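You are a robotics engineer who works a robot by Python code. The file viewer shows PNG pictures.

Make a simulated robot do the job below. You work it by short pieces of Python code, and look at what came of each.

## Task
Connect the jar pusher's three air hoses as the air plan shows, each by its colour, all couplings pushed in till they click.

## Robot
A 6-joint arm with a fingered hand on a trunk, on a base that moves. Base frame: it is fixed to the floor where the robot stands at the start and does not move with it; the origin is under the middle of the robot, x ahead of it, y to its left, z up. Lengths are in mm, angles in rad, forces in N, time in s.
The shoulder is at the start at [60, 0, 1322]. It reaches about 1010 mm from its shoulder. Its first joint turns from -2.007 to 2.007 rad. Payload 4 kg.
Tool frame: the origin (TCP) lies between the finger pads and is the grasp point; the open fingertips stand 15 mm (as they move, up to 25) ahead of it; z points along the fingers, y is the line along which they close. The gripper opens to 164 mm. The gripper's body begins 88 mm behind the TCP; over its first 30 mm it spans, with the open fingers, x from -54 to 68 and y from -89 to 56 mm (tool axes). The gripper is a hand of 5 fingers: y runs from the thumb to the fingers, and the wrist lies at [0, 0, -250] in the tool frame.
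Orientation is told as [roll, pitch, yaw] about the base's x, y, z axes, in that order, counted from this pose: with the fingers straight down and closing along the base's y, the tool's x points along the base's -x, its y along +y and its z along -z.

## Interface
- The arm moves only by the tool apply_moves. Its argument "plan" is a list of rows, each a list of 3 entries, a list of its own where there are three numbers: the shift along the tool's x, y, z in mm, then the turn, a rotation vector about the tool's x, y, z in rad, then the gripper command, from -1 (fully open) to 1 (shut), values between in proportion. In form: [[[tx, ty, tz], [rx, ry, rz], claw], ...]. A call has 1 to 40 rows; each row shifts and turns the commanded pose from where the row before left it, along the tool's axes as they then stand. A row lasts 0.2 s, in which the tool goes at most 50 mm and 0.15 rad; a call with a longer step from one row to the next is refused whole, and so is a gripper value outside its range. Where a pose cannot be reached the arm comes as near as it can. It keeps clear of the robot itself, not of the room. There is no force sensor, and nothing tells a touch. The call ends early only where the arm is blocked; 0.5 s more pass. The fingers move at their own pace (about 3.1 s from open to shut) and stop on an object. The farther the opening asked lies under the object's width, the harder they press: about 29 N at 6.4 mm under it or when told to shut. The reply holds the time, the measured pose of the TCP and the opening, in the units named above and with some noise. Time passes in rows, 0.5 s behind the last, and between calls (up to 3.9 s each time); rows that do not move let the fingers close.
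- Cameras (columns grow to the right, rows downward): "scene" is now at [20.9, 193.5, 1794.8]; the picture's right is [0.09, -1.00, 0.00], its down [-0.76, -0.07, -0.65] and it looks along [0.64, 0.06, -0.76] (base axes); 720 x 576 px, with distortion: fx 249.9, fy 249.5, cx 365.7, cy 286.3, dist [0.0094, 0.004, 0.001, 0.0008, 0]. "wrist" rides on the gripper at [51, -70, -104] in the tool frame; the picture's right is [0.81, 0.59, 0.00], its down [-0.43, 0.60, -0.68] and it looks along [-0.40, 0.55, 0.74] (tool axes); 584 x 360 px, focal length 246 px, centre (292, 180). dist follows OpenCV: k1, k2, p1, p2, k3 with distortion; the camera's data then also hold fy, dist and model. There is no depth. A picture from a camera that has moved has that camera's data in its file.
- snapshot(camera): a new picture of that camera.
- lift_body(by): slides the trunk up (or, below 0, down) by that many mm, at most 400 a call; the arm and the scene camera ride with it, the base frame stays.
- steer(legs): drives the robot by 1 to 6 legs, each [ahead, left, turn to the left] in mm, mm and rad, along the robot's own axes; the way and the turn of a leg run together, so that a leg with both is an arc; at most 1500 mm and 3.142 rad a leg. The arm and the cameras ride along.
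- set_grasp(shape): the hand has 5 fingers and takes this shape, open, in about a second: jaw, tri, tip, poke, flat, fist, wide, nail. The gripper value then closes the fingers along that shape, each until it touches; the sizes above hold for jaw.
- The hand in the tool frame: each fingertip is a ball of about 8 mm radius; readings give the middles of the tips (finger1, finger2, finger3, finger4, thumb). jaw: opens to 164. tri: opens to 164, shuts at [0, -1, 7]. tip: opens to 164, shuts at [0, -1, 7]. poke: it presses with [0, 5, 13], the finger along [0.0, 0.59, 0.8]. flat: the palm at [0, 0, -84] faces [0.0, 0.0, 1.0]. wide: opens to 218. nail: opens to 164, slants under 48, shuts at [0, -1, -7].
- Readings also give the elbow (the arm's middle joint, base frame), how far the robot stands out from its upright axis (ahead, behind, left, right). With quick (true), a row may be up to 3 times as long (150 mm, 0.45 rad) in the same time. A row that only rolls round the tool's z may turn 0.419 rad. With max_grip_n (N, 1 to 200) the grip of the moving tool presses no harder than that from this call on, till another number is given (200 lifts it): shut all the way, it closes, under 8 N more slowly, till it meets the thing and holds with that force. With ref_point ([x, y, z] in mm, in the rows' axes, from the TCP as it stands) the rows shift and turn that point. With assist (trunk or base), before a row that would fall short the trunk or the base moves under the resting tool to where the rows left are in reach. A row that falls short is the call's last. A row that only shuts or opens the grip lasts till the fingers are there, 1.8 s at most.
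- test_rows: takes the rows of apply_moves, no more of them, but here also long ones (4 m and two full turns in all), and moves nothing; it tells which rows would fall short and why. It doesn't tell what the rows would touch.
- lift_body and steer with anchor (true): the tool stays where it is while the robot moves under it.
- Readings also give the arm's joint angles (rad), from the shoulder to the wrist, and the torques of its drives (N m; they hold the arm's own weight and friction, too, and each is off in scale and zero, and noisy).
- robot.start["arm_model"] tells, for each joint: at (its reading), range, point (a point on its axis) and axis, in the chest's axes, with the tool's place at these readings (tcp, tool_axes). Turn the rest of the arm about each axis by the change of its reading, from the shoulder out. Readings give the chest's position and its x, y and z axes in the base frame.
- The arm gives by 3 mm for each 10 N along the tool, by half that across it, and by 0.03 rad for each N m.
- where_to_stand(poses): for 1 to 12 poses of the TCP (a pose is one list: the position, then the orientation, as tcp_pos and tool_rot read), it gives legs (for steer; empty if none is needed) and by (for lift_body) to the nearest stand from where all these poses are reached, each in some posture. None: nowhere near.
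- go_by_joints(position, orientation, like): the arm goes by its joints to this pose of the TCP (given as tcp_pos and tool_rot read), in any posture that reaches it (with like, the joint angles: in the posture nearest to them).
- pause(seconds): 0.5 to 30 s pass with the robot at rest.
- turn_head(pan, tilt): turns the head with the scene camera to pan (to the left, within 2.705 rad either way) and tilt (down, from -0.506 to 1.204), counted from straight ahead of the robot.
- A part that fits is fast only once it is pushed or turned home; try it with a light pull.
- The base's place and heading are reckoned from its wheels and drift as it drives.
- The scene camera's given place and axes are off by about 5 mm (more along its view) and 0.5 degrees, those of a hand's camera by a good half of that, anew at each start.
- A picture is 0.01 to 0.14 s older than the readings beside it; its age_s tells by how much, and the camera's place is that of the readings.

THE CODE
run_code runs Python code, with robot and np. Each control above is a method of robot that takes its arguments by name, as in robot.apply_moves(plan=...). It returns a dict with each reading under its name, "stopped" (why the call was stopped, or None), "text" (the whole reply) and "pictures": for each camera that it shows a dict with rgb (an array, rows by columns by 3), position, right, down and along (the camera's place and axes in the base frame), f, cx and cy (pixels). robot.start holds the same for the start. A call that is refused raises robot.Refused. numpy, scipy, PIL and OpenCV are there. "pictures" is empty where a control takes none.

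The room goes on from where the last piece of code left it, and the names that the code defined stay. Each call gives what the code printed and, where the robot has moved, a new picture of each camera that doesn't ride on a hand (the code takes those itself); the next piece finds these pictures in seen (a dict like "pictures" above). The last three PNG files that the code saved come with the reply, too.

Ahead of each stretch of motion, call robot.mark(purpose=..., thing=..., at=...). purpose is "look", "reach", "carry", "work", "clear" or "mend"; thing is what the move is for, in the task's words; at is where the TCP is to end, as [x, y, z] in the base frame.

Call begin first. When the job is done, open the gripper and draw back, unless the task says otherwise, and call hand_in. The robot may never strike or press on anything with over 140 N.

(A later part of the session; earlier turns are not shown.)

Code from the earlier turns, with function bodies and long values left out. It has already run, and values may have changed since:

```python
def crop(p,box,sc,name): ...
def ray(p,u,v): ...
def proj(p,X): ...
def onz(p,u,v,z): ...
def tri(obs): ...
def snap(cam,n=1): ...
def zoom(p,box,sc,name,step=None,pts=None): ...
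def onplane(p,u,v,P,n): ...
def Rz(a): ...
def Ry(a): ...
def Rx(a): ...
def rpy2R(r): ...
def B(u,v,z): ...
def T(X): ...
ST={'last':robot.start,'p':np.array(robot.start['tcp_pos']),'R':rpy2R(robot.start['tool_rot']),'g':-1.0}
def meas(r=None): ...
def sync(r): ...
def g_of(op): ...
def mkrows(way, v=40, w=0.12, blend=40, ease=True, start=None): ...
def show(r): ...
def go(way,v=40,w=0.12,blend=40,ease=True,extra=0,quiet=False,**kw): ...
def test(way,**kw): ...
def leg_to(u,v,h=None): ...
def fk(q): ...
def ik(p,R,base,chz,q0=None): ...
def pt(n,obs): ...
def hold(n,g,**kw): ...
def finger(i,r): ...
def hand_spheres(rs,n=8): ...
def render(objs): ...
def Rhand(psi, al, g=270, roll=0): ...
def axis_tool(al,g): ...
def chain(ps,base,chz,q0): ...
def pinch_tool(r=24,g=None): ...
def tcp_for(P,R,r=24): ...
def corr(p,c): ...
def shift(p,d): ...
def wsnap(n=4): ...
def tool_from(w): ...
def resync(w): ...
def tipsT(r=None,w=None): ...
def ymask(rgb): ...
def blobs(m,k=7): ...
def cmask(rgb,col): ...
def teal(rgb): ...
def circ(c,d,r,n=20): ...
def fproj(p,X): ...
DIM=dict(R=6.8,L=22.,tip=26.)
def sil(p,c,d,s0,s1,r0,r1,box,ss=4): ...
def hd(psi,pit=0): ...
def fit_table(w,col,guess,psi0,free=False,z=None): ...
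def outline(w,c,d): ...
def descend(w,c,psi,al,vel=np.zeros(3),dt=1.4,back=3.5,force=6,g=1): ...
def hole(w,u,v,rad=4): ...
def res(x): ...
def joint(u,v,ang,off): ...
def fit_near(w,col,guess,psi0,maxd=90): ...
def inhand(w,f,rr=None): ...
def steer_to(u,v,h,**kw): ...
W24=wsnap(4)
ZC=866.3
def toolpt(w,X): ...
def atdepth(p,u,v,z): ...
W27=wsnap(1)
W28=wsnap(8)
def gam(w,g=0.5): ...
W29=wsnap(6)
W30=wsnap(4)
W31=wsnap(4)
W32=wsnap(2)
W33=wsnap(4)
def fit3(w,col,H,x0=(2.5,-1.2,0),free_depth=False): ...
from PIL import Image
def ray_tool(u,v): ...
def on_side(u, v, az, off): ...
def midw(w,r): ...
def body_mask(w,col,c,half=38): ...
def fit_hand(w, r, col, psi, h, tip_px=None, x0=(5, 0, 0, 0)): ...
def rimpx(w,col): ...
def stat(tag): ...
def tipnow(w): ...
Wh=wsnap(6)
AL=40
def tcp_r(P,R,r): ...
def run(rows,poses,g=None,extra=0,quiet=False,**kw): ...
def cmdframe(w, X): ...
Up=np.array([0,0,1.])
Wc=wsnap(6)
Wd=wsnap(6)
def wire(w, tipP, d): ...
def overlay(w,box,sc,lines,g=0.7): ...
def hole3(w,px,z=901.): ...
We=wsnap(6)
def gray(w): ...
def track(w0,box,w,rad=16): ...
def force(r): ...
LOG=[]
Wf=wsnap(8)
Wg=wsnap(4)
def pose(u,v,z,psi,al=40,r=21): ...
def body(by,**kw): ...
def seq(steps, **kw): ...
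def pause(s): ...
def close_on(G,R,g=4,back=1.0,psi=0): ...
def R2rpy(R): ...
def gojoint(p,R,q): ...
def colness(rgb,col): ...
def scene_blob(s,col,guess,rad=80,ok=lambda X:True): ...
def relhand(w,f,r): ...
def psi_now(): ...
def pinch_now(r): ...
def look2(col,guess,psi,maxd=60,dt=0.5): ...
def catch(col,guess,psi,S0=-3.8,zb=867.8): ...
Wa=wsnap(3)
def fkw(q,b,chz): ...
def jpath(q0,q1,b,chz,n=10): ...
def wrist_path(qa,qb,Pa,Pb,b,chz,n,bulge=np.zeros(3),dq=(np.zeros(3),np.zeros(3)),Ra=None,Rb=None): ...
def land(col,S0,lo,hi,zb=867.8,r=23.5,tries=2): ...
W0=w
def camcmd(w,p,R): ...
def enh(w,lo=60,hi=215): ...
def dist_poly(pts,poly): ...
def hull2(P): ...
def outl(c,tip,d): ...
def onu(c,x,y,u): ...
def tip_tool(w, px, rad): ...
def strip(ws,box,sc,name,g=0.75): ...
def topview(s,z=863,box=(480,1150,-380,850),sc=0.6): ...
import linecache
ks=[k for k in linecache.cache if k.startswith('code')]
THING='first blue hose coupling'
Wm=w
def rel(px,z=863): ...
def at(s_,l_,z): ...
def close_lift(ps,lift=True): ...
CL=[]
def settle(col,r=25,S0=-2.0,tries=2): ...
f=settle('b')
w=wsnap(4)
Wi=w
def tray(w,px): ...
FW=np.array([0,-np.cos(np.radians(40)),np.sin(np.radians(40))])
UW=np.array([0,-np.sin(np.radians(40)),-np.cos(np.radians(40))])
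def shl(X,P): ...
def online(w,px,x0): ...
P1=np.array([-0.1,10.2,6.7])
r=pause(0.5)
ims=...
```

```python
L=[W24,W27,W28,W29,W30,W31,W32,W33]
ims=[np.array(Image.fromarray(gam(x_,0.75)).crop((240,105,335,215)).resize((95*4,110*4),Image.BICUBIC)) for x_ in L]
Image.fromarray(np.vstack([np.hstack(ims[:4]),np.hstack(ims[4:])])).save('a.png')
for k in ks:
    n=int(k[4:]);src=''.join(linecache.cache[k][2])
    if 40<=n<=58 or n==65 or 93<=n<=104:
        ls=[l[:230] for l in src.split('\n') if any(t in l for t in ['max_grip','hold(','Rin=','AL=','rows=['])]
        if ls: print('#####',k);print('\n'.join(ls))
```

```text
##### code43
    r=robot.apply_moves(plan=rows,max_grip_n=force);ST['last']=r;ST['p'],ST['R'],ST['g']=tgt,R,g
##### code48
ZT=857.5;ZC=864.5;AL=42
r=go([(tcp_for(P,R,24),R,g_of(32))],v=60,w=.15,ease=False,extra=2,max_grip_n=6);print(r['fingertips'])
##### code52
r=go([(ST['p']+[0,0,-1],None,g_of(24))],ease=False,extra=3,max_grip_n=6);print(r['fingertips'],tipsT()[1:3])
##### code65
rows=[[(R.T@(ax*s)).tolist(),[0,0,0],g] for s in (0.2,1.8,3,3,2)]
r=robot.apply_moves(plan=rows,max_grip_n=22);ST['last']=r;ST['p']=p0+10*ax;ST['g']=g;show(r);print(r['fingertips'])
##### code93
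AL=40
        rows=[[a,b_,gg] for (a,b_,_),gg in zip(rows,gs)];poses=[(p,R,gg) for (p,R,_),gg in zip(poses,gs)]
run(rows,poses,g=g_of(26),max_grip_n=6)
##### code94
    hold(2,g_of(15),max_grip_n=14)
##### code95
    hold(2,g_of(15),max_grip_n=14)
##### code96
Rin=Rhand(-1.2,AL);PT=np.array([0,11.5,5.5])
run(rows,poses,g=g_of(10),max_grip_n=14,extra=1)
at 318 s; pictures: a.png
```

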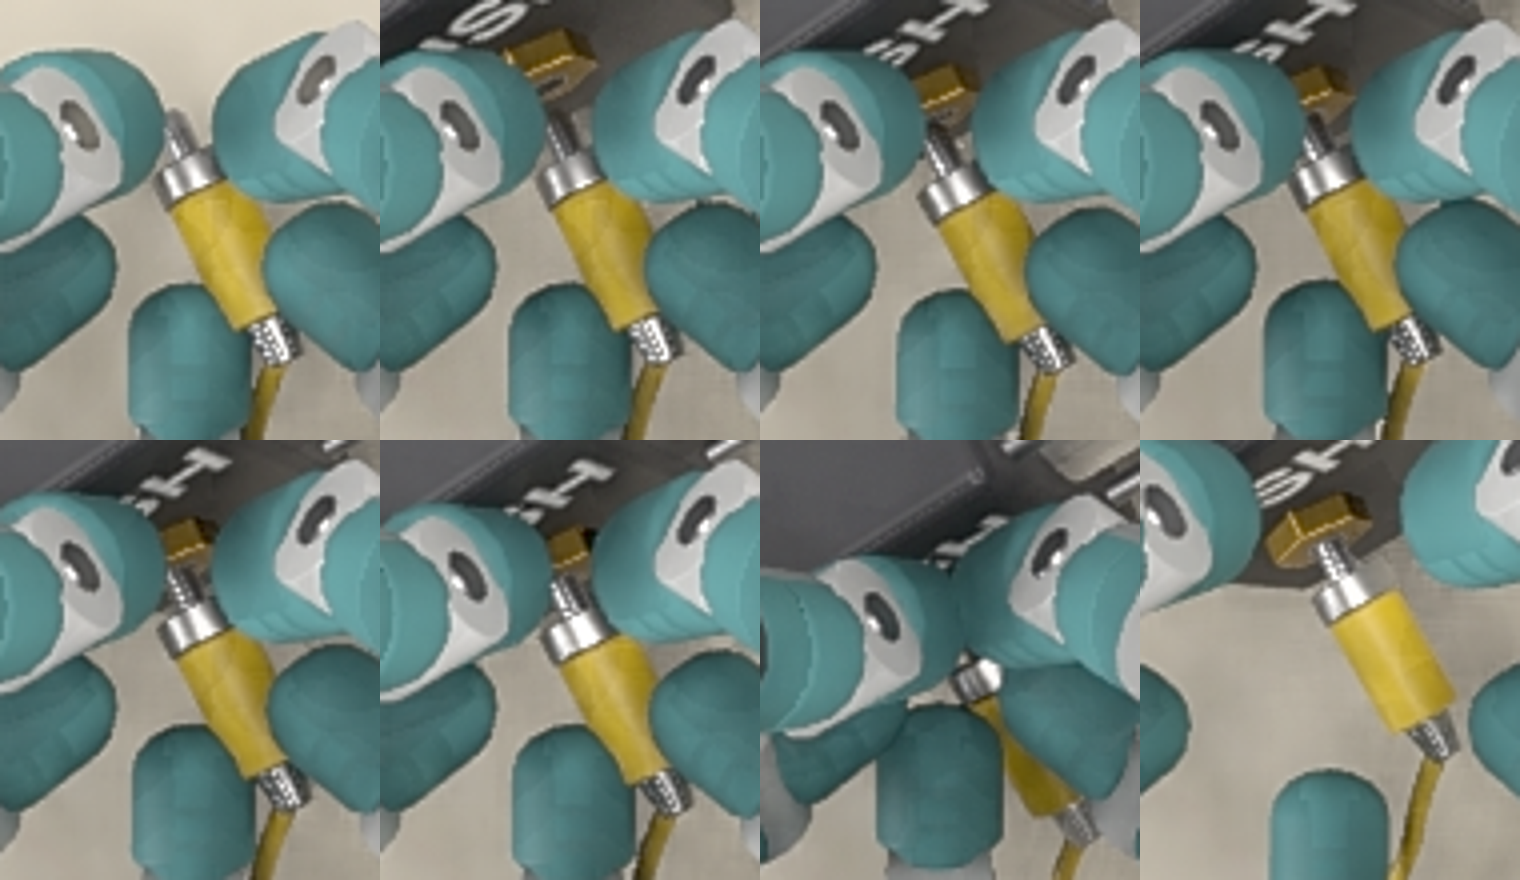

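```python
L=[Wa,Wc,Wd,We,Wf,Wg,Wh]+[x_[0] for x_ in LOG[:3]]
ims=[np.array(Image.fromarray(gam(x_,0.75)).crop((245,105,335,215)).resize((90*3,110*3),Image.BICUBIC)) for x_ in L]
while len(ims)<10: ims.append(ims[-1]*0)
Image.fromarray(np.vstack([np.hstack(ims[:5]),np.hstack(ims[5:10])])).save('a.png')
for n in ['ra','rc','re_','rg','rh']:
    r=globals()[n];print(n,r['time_s'],r['opening'],np.round(r['fingertips'],1).tolist(),r['joint torques'][5])
for w_,r in LOG: print(r['time_s'],r['opening'],np.round(r['fingertips'],1).tolist(),r['joint torques'][5])
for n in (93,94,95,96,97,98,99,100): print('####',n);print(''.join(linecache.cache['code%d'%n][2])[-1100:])
```

```text
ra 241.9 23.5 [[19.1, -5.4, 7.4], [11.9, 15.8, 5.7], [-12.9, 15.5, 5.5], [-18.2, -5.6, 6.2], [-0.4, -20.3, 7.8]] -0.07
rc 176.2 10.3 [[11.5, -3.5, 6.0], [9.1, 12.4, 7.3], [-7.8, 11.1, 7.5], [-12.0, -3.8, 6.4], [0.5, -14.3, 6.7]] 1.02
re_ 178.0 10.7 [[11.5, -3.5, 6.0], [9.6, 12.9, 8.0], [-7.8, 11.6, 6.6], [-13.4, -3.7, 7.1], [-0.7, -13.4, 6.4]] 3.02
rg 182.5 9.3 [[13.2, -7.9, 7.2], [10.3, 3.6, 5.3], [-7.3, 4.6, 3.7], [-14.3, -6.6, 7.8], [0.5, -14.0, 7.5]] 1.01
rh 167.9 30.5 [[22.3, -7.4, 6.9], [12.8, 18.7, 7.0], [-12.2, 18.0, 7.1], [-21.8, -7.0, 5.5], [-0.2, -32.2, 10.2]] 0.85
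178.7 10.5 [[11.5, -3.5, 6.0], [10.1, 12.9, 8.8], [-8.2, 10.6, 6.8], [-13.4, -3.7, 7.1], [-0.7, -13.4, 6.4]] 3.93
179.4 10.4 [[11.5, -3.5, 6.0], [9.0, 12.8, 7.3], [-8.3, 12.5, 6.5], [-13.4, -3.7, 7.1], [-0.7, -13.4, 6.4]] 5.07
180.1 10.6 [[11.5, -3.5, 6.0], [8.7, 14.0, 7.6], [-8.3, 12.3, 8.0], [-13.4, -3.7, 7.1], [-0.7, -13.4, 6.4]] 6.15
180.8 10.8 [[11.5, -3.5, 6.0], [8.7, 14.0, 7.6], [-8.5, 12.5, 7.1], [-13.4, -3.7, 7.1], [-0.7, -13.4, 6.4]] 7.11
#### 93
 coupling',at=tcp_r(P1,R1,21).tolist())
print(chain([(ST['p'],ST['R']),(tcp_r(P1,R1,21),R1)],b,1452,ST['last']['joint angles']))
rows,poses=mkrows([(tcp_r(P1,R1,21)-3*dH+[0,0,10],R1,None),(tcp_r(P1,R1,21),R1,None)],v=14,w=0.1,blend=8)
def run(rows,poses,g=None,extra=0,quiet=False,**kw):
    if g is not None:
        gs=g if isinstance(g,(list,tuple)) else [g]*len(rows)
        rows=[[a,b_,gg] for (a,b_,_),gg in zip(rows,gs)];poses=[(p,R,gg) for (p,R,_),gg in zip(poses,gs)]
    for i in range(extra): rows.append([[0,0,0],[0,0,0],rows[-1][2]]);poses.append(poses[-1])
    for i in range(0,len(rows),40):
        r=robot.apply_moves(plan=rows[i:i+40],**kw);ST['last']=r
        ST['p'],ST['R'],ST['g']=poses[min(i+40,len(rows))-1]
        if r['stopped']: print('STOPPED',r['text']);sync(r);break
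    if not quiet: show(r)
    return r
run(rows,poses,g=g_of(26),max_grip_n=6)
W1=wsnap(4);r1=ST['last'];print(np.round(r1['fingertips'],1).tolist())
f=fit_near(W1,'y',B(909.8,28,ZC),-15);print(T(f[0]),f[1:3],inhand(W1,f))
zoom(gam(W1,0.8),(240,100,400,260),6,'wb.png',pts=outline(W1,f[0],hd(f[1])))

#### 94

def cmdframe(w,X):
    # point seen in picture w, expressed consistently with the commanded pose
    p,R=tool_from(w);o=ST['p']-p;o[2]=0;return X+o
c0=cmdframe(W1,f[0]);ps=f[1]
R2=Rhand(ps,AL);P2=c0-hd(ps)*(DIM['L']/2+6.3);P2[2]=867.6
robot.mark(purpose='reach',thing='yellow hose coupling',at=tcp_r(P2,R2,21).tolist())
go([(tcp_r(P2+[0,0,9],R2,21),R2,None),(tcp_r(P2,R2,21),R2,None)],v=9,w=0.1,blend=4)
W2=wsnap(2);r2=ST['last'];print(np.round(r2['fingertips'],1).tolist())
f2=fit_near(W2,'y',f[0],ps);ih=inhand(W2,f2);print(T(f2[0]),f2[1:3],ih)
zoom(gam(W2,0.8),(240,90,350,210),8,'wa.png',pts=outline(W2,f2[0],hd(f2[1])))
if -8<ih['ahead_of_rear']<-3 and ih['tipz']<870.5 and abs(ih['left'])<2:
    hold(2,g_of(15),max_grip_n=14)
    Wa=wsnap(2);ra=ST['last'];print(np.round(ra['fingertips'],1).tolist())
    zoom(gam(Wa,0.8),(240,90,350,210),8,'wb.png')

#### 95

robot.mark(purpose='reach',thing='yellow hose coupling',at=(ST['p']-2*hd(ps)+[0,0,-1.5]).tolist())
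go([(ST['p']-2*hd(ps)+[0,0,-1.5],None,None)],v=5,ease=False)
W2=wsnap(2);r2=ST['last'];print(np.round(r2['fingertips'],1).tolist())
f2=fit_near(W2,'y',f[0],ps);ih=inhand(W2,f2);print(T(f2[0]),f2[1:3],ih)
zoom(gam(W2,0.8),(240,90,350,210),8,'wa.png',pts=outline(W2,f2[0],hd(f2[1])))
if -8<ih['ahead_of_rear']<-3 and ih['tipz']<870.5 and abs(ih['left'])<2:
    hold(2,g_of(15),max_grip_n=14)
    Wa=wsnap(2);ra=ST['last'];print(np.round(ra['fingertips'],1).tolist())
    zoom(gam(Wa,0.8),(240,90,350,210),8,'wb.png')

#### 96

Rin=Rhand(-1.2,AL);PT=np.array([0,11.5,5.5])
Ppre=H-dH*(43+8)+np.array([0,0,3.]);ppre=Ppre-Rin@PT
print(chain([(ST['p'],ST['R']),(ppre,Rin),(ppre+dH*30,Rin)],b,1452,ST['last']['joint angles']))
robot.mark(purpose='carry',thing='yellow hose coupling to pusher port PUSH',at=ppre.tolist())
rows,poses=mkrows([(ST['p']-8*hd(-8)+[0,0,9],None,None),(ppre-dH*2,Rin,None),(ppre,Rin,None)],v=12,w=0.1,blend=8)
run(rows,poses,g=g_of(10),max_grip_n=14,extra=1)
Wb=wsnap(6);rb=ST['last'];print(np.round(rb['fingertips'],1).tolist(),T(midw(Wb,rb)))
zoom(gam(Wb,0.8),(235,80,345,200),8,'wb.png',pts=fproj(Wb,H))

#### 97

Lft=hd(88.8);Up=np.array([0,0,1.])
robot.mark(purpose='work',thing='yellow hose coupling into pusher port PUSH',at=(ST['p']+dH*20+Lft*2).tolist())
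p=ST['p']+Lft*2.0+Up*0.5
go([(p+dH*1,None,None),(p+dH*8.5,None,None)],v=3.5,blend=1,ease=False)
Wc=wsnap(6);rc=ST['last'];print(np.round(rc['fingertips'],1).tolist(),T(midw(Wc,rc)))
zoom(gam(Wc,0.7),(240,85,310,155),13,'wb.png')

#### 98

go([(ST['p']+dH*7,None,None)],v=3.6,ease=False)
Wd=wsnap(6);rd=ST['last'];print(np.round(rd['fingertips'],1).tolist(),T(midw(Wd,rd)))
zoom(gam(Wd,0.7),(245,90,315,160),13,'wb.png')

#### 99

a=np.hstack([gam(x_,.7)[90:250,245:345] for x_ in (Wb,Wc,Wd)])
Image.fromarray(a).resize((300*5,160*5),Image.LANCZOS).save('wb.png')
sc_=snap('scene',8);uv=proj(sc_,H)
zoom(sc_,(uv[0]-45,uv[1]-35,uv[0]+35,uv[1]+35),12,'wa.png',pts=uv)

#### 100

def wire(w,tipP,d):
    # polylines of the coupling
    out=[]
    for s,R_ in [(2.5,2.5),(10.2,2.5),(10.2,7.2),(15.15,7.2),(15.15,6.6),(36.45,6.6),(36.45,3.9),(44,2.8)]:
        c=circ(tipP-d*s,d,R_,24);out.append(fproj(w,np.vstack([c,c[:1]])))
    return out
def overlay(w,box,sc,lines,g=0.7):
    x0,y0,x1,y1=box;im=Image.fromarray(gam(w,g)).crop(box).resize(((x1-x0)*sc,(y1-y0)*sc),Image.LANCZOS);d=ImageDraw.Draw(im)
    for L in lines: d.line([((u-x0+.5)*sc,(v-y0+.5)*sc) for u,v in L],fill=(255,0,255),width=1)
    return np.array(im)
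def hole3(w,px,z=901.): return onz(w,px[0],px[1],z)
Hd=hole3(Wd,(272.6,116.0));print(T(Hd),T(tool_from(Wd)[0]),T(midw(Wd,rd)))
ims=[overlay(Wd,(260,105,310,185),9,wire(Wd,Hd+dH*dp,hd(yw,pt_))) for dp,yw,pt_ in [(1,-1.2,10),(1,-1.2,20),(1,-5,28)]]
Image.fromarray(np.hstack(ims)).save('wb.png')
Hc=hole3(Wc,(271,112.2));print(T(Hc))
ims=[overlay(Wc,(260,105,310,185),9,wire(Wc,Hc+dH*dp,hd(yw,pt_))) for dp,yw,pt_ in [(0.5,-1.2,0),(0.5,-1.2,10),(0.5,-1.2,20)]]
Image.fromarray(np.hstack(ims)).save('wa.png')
at 318 s; pictures: a.png
```

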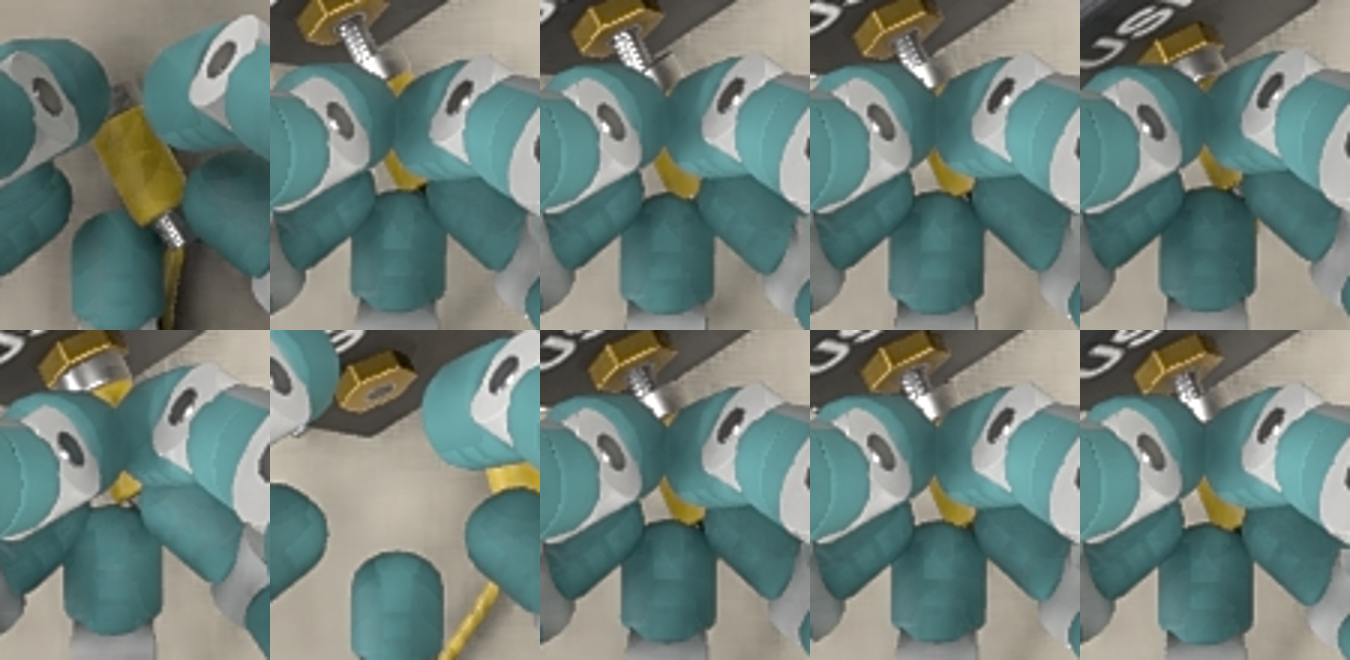

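```python
f=fit_table(Wi,'b',onz(Wi,310,130,ZC),-85);print(T(f[0]),f[1:])
tipc=onz(Wi,304.5,99.5,ZC);cb=onz(Wi,308.3,119.3,ZC);v_=T(tipc-cb);print(np.degrees(np.arctan2(v_[1],v_[0])),np.linalg.norm(v_))
ps=float(np.degrees(np.arctan2(v_[1],v_[0])));C1=tipc-hd(ps)*23.3
rim=C1-hd(ps)*10.65;Wh2=Wi
print('b2 hose',[rel(p) for p in [(313,90),(322,113),(332,132)]],'b1 hose',[rel(p) for p in [(304.5,190),(306,225),(312,265)]])
R=Rhand(ps,AL);G=cmdframe(Wi,C1)-hd(ps)*(DIM['L']/2+1.5);G[2]=867.2;print(T(G),T(pinch_now(13)))
b=ST['last']['robot x, y, heading'];chz=ST['last']['chest position'][2];print(ik(tcp_r(G,R,25),R,b,chz)[:3])
robot.mark(purpose='mend',thing=THING,at=tcp_r(G,R,25).tolist())
rows,poses=mkrows([(tcp_r(G+Up*16-hd(ps)*3,R,25),R,None)],v=12,w=0.12)
run(rows,poses,g=g_of(34),max_grip_n=14)
w=wsnap(3);Wh2=w;f=fit_table(w,'b',C1,ps);print(T(f[0]),f[1:],relhand(w,f,25))
Image.fromarray(overlay(w,(240,70,390,260),5,wire(w,f[0]+hd(f[1])*25.8,hd(f[1])))).save('a.png')
```

```text
[ 746.41 -192.73  866.3 ] (np.float64(-286.0864197530864), np.float64(79.0), array([], dtype=float64))
-82.14475267846922 14.088466585612178
b2 hose [(np.float64(39.4), np.float64(-6.5)), (np.float64(22.2), np.float64(-9.7)), (np.float64(7.6), np.float64(-14.2))] b1 hose [(np.float64(-30.1), np.float64(14.4)), (np.float64(-57.1), np.float64(18.7)), (np.float64(-89.2), np.float64(20.3))]
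[ 740.88 -219.6   867.2 ] [ 741.35 -205.58  901.44]
(array([ 1.01,  1.1 ,  0.  ,  2.  , -1.87,  0.68, -0.07]), 0.0, 0.57)
t 319.5 stopped None | tcp(T) [ 741.09 -225.87  901.5 ] rpy [-0.697, 0.0, 0.268] open 34.5 | err [-0.88  1.65 -0.06] [0.001, 0.0, -0.002]
  q [1.011, 1.051, 0.0, 2.033, -1.859, 0.679, -0.084] tau [-0.64, -20.37, 0.3, -2.81, 0.02, 0.85, -0.12] base [299.7, 10.0, 0.926] chest z 1353.3
[ 741.09 -229.11  866.3 ] (np.float64(-80.54573542008492), np.float64(42.2), array([], dtype=float64)) (-4.480965619923376, -2.235410730572219, 882.4237870062261)
at 319 s; pictures: scene, a.png
```

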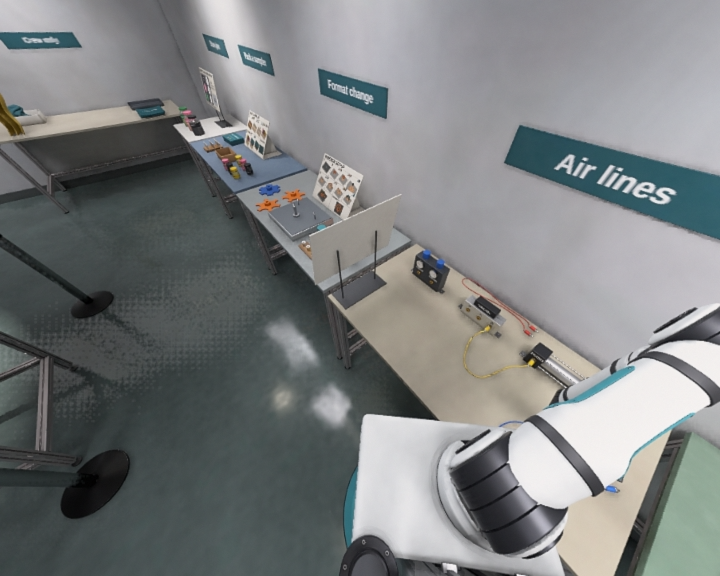

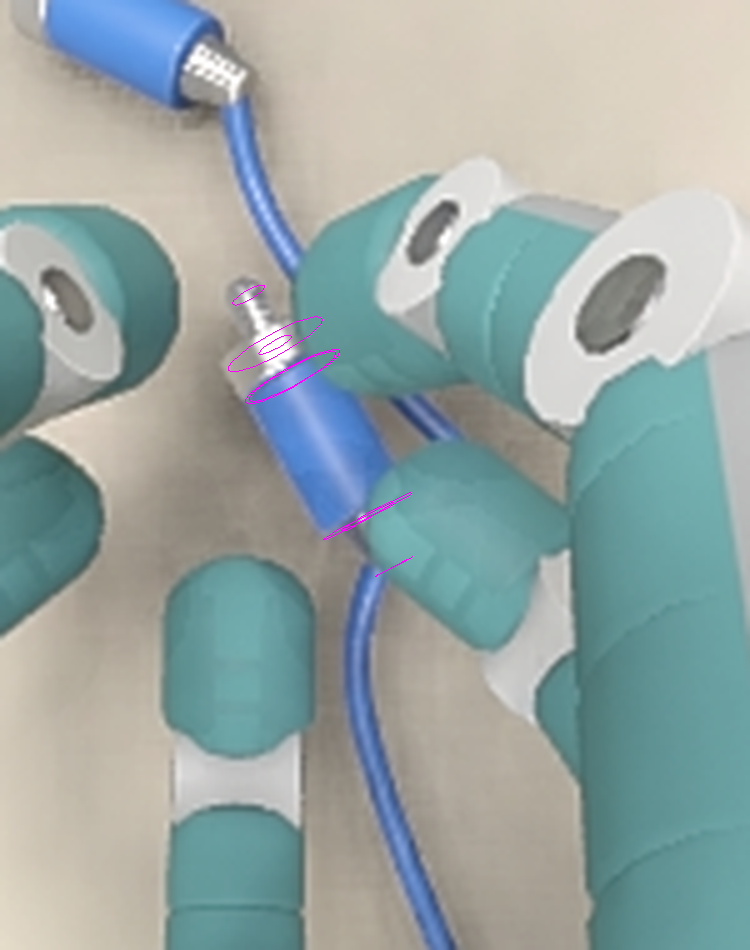

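```python
CL=[];ps=-81.5;R=Rhand(ps,AL);rim=cmdframe(Wh2,f[0])-hd(ps)*10.65
g26=g_of(26)
robot.mark(purpose='reach',thing=THING,at=tcp_r(at(-6,0.7,866.6),R,21).tolist())
seq([(tcp_r(at(-6,2,880),R,21),R,g26),(tcp_r(at(-6,1.5,874),R,21),R,g26),(tcp_r(at(-6,1,869.5),R,21),R,g26),(tcp_r(at(-6,0.7,866.6),R,21),R,g26)],max_grip_n=6)
w=wsnap(1);CL.append(w);f=fit_table(w,'b',at(10,0,ZC),ps);s,l,z=relhand(w,f,21);dy=f[1]-psi_now();print('s %.1f l %.1f z %.1f yaw %.1f cost %.0f'%(s,l,z,dy,f[2]))
if -8.5<s<-3 and abs(l)<2.5 and f[2]<90:
    hold(2,g_of(15),max_grip_n=14);CL.append(wsnap(1));print(np.round(ST['last']['fingertips'],1).tolist())
strip(CL,(240,90,350,215),6,'a.png')
```

```text
t 320.7 stopped None | tcp(T) [ 739.39 -222.01  884.3 ] rpy [-0.695, 0.001, 0.277] open 28.3 | err [-0.85  1.7   1.42] [0.003, 0.002, -0.004]
  q [1.004, 1.1, 0.0, 2.009, -1.887, 0.684, -0.049] tau [0.18, -20.77, 0.33, -2.43, -0.02, 0.9, -0.07] base [299.6, 10.1, 0.926] chest z 1353.3
s -6.4 l -1.1 z 867.1 yaw 1.1 cost 92
at 321 s; pictures: scene, a.png
```

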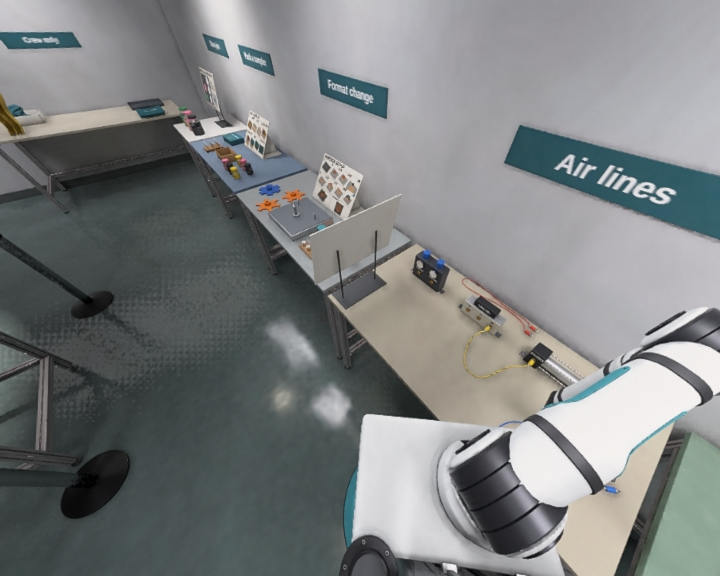

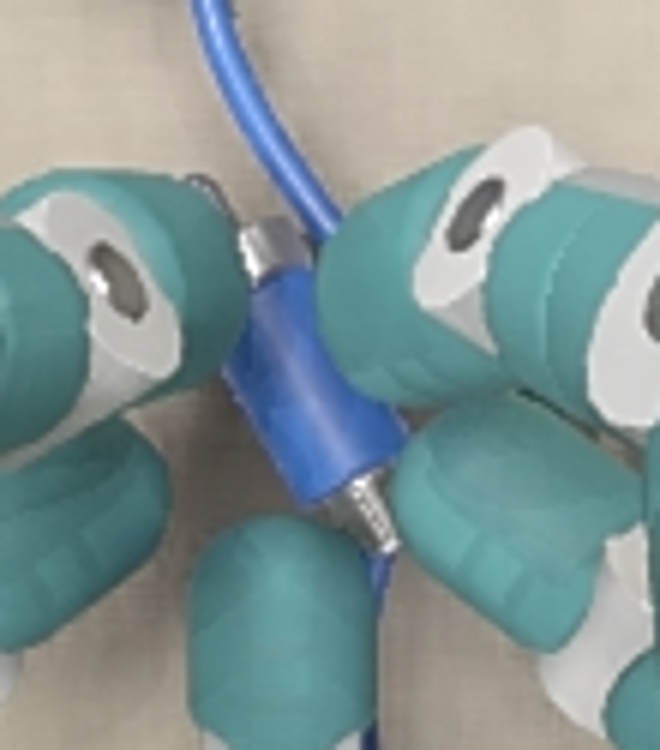

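```python
p0=ST['p'].copy();g15=g_of(15)
seq([(p0-Up*1.5-hd(ps)*0.5,None,g15),(p0-Up*1.8-hd(ps)*2,None,g15)],max_grip_n=14)
CL.append(wsnap(1));print(np.round(ST['last']['fingertips'],1).tolist())
strip(CL,(240,90,350,215),6,'a.png')
```

```text
t 322.2 stopped None | tcp(T) [ 740.08 -219.88  881.5 ] rpy [-0.695, 0.001, 0.277] open 17.3 | err [0.14 1.85 0.42] [0.003, 0.002, -0.004]
  q [0.998, 1.108, 0.0, 2.005, -1.887, 0.686, -0.044] tau [-0.39, -20.49, 0.32, -2.78, -0.06, 0.99, -0.06] base [299.7, 10.1, 0.926] chest z 1353.2
[[10.0, -4.2, 3.2], [9.2, 8.0, 3.9], [-9.1, 7.3, 4.5], [-8.5, -2.2, 2.0], [0.4, -10.8, 3.1]]
at 322 s; pictures: scene, a.png
```

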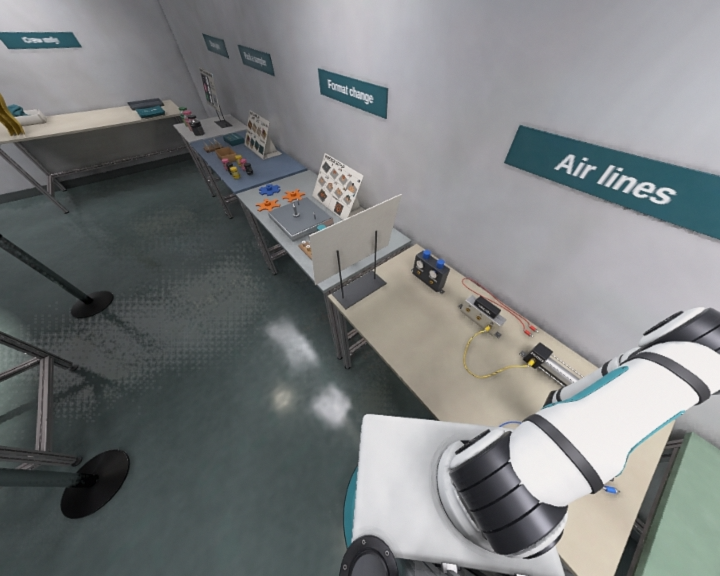

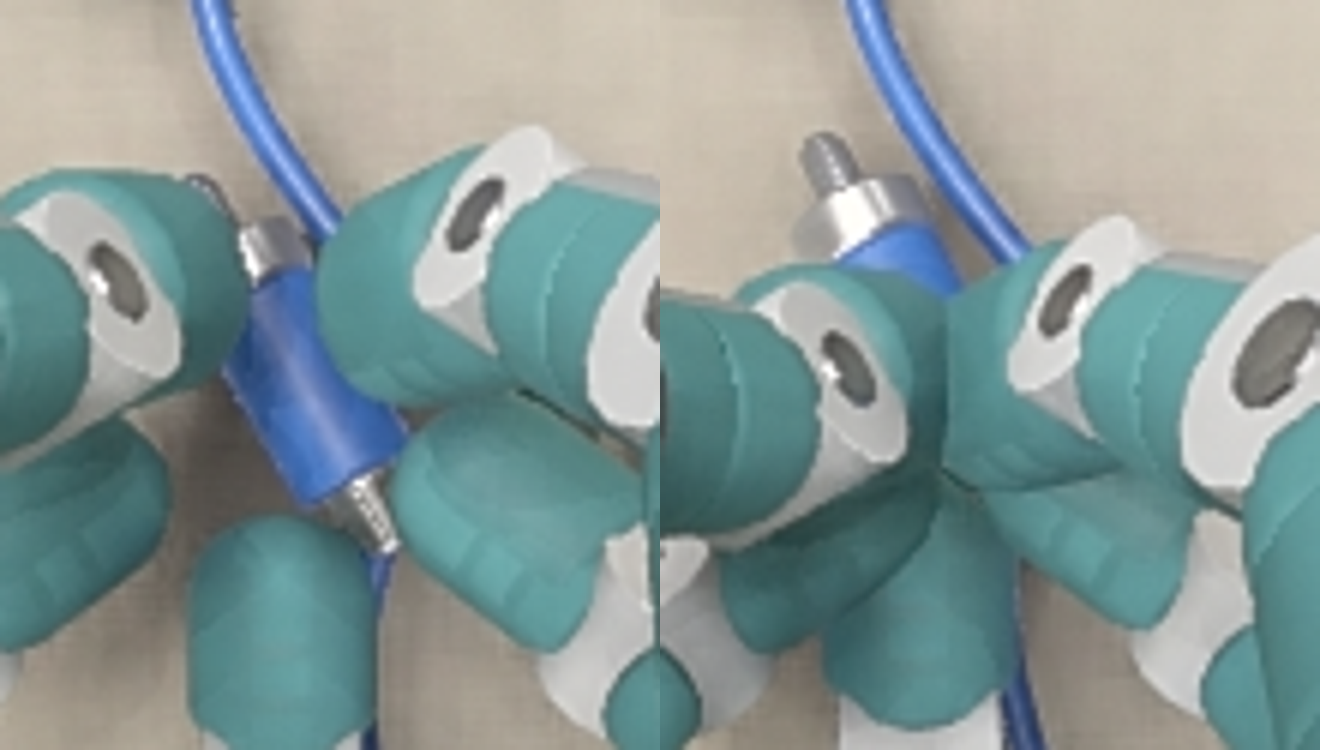

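```python
r=pause(0.5);CL.append(wsnap(2));print(np.round(r['fingertips'],1).tolist())
strip(CL[-2:],(240,90,350,215),6,'a.png')
```

```text
t 323.4 stopped None | tcp(T) [ 739.11 -221.87  882.4 ] rpy [-0.697, 0.003, 0.274] open 14.1 | err [-0.84 -0.14  1.32] [0.0, 0.003, -0.007]
  q [1.0, 1.105, 0.0, 2.007, -1.885, 0.688, -0.045] tau [-1.22, -19.06, 0.62, -2.73, -0.16, 0.01, -0.08] base [299.6, 10.0, 0.926] chest z 1353.3
[[15.0, -5.3, 6.0], [10.8, 13.5, 7.6], [-9.8, 11.6, 6.9], [-14.9, -5.4, 6.7], [0.7, -15.0, 6.7]]
at 323 s; pictures: scene, a.png
```

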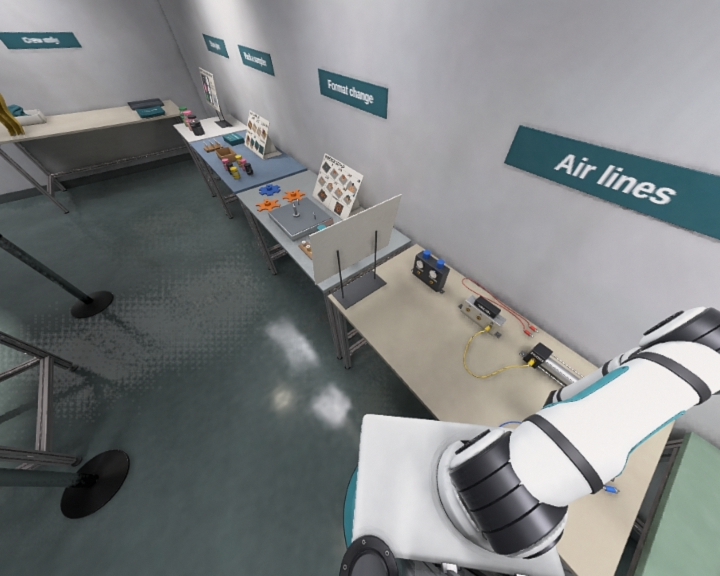

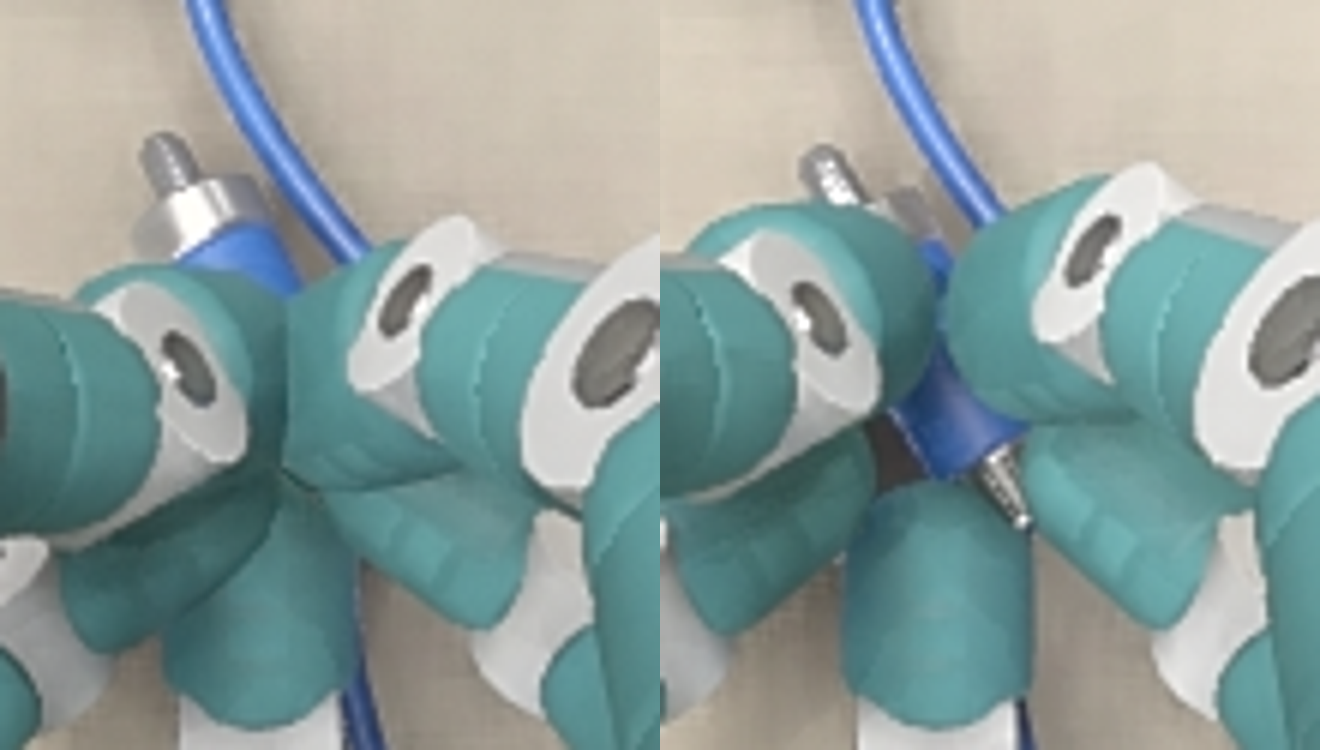

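```python
hold(2,g_of(10),max_grip_n=14);CL.append(wsnap(1));print(np.round(ST['last']['fingertips'],1).tolist())
r=pause(1.0);CL.append(wsnap(1));print(np.round(r['fingertips'],1).tolist())
strip(CL[-3:],(250,95,335,205),5,'a.png')
```

```text
t 324.6 stopped None | tcp(T) [ 740.31 -221.93  881.5 ] rpy [-0.697, 0.003, 0.275] open 11.6 | err [ 0.37 -0.2   0.42] [0.0, 0.003, -0.006]
  q [0.998, 1.107, 0.0, 2.005, -1.887, 0.686, -0.044] tau [-0.24, -21.12, 0.44, -2.47, 0.03, 0.93, -0.12] base [299.7, 10.1, 0.926] chest z 1353.3
[[9.2, -1.7, 2.3], [8.1, 7.3, 5.2], [-8.0, 7.3, 4.3], [-9.2, -2.1, 3.5], [0.0, -9.0, 3.8]]
t 325.6 stopped None | tcp(T) [ 739.24 -220.88  882.6 ] rpy [-0.697, 0.003, 0.274] open 10.9 | err [-0.7   0.85  1.52] [0.0, 0.003, -0.007]
  q [0.998, 1.105, 0.0, 2.007, -1.885, 0.688, -0.045] tau [-0.56, -19.73, 0.26, -2.73, -0.13, 0.33, -0.09] base [299.6, 10.0, 0.926] chest z 1353.3
[[12.5, -3.4, 6.0], [10.8, 11.5, 6.7], [-8.2, 9.7, 7.2], [-11.6, -4.2, 6.2], [0.5, -12.7, 5.6]]
at 326 s; pictures: scene, a.png
```

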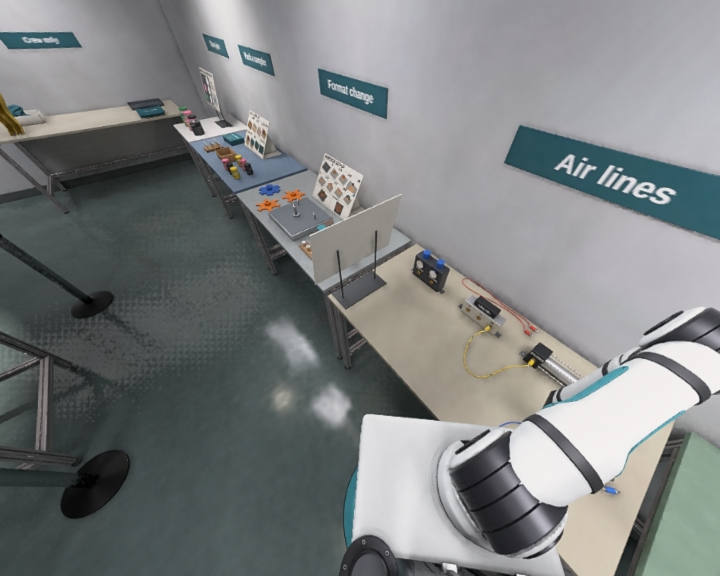

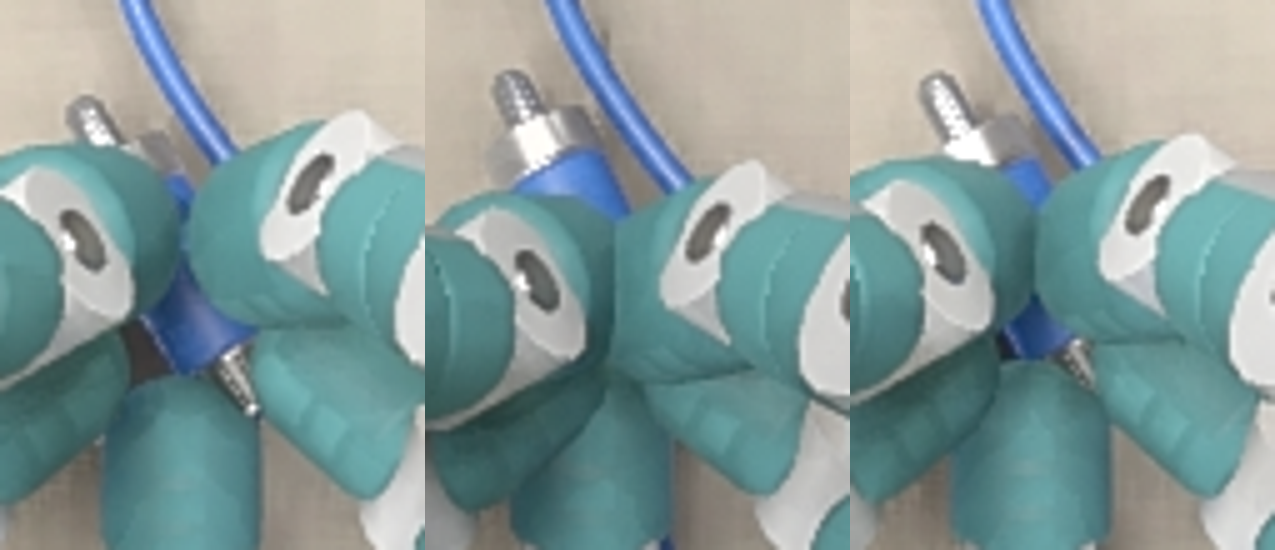

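```python
def held_check(w0,w,box=(258,104,290,128)):
    m0=cmask(w0['rgb'],'b')|cmask(w0['rgb'],'r');m1=cmask(w['rgb'],'b')|cmask(w['rgb'],'r')
    sl=np.s_[115:170,275:298];return int(m0[sl].sum()),int(m1[sl].sum())
Wg0=CL[-1];p0=ST['p'].copy();ps=psi_now()
b=ST['last']['robot x, y, heading'];chz=ST['last']['chest position'][2]
Rin=Rhand(-3,55)
way=[(p0-hd(ps)*22+Up*45,Rhand(ps+4,41),None),(B(790,-80,1010),Rhand(-50,46),None),(B(835,110,1015),Rhand(-18,52),None),(B(850,228,975),Rin,None)]
for o in chain([(p0,ST['R'])]+[(a,b_) for a,b_,_ in way],b,chz,ST['last']['joint angles']): print(o)
robot.mark(purpose='carry',thing='first blue hose coupling to the regulator port 2 BAR',at=B(880,637,916).tolist())
go([(p0-hd(ps)*3+Up*8,None,None),(p0-hd(ps)*12+Up*26,Rhand(ps+2,40.5),None)],v=12,blend=5,ease=False,max_grip_n=14,quiet=True)
w=wsnap(1);CL=[Wg0,w];hc=held_check(Wg0,w);print(hc,np.round(ST['last']['fingertips'],1).tolist(),ST['last']['opening'])
ft=np.array(ST['last']['fingertips'])
if hc[1]>0.5*hc[0] and ft[1,0]-ft[2,0]>16.5:
    go(way,v=35,w=0.1,blend=60,max_grip_n=14)
    CL.append(wsnap(2));print(np.round(ST['last']['fingertips'],1).tolist())
strip(CL,(250,95,335,205),5,'a.png');zoom(gam(CL[-1],0.8),(0,0,584,360),2,'b.png')
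```

```text
([0.93, 0.98, 0.0, 2.13, -1.9, 0.71, -0.04], 'minlim', 0.43, 'jump', 0.01, 'err', 0, 'elbow', [652.0, -33.0, 1518.0], 'wrist', [701.0, -40.0, 1115.0])
([0.66, 0.75, 0.0, 2.32, -2.07, 0.77, -0.09], 'minlim', 0.25, 'jump', 0.03, 'err', 0, 'elbow', [607.0, 48.0, 1584.0], 'wrist', [674.0, 58.0, 1184.0])
([0.32, 0.81, 0.0, 2.27, -2.31, 0.86, -0.06], 'minlim', 0.24, 'jump', 0.04, 'err', 0, 'elbow', [590.0, 141.0, 1570.0], 'wrist', [648.0, 171.0, 1169.0])
([0.15, 0.98, 0.0, 2.1, -2.42, 0.91, -0.06], 'minlim', 0.31, 'jump', 0.02, 'err', 0, 'elbow', [592.0, 199.0, 1519.0], 'wrist', [645.0, 239.0, 1118.0])
(241, 92) [[12.5, -3.4, 6.0], [6.6, 10.7, 7.6], [-8.3, 13.6, 7.2], [-11.6, -4.2, 6.2], [0.5, -12.7, 5.6]] 11.3
at 327 s; pictures: scene, a.png, b.png
```

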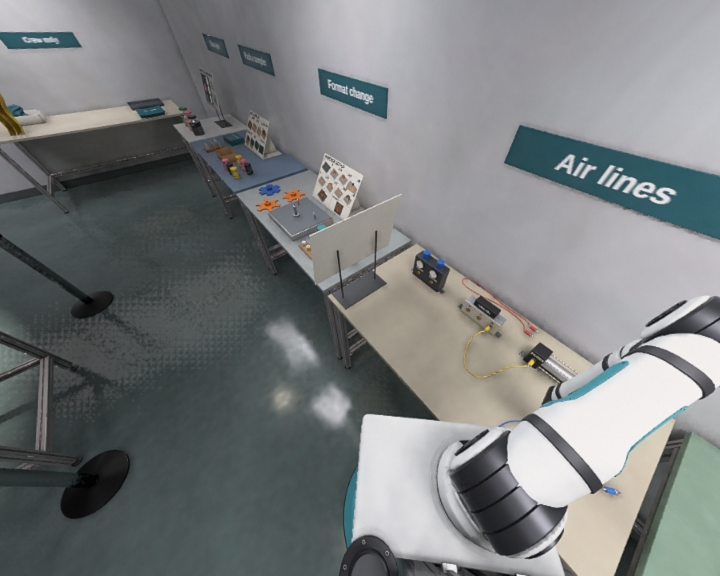

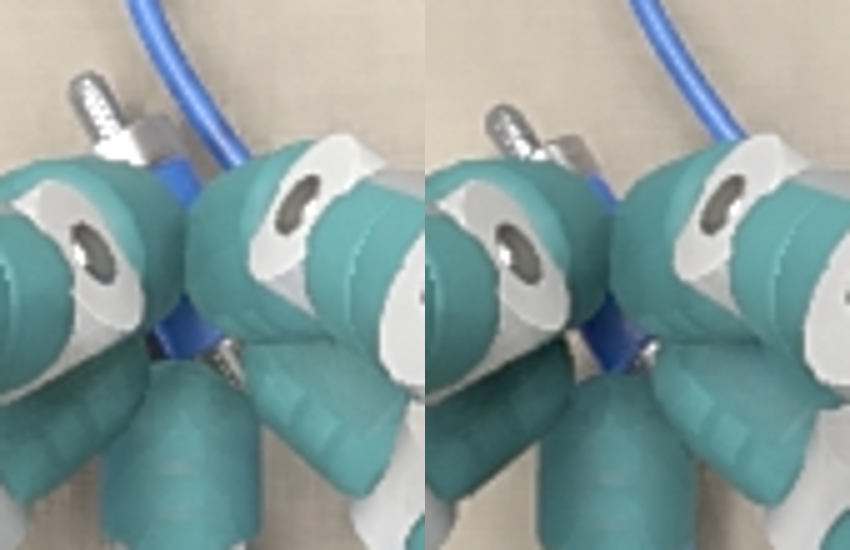

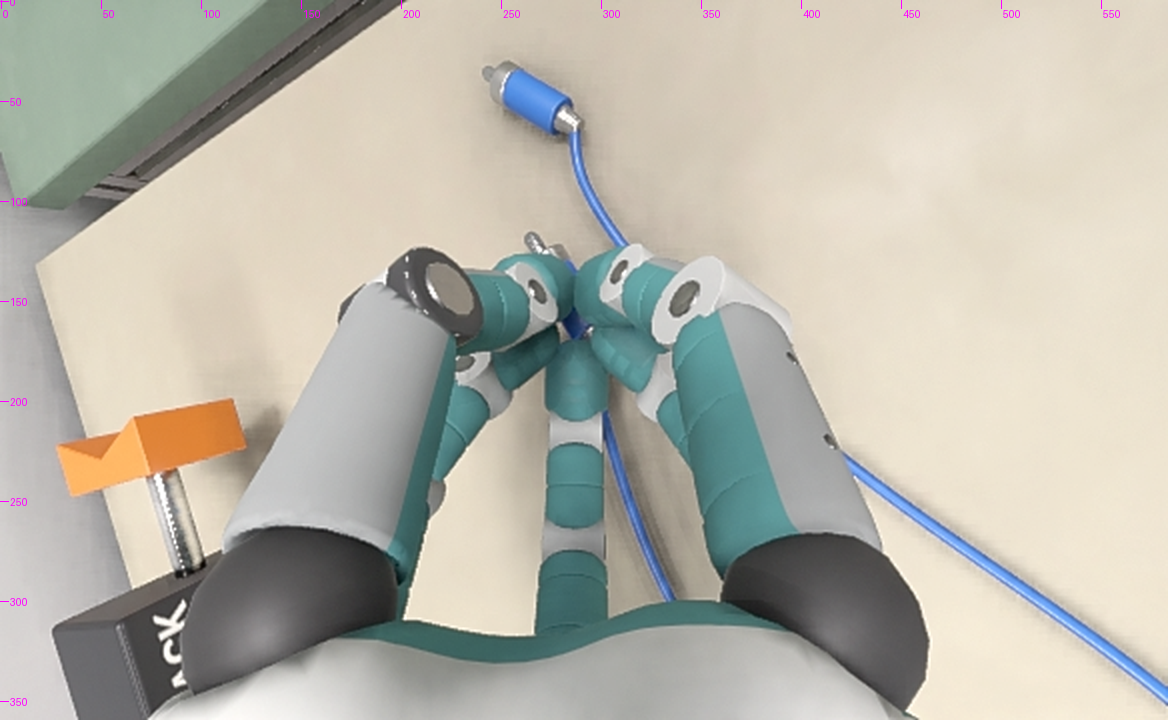

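```python
w=wsnap(1);hc=held_check(CL[-1],w);CL.append(w);print(hc,track(CL[-2],(260,112,280,127),w,8))
if hc[1]>0.6*hc[0]:
    go(way,v=35,w=0.1,blend=60,max_grip_n=14)
    CL.append(wsnap(2));print(np.round(ST['last']['fingertips'],1).tolist())
strip(CL[1:],(250,95,335,205),5,'a.png');zoom(gam(CL[-1],0.8),(0,0,584,360),2,'b.png')
```

```text
(92, 104) (array([ 0.  , -0.04]), 0.999303936958313)
t 331.3 stopped None | tcp(T) [849.47 227.46 973.2 ] rpy [-0.963, 0.002, 1.653] open 10.9 | err [-0.53 -0.54 -1.8 ] [-0.002, -0.003, 0.002]
  q [0.169, 0.974, 0.0, 2.11, -2.44, 0.918, -0.045] tau [-0.15, -21.46, 0.37, -3.07, -0.07, 1.29, -0.06] base [299.6, 10.1, 0.926] chest z 1354.2
[[13.1, -4.0, 7.2], [7.3, 9.5, 7.3], [-7.9, 10.4, 7.4], [-11.6, -4.2, 6.2], [0.5, -12.7, 5.6]]
at 331 s; pictures: scene, a.png, b.png
```

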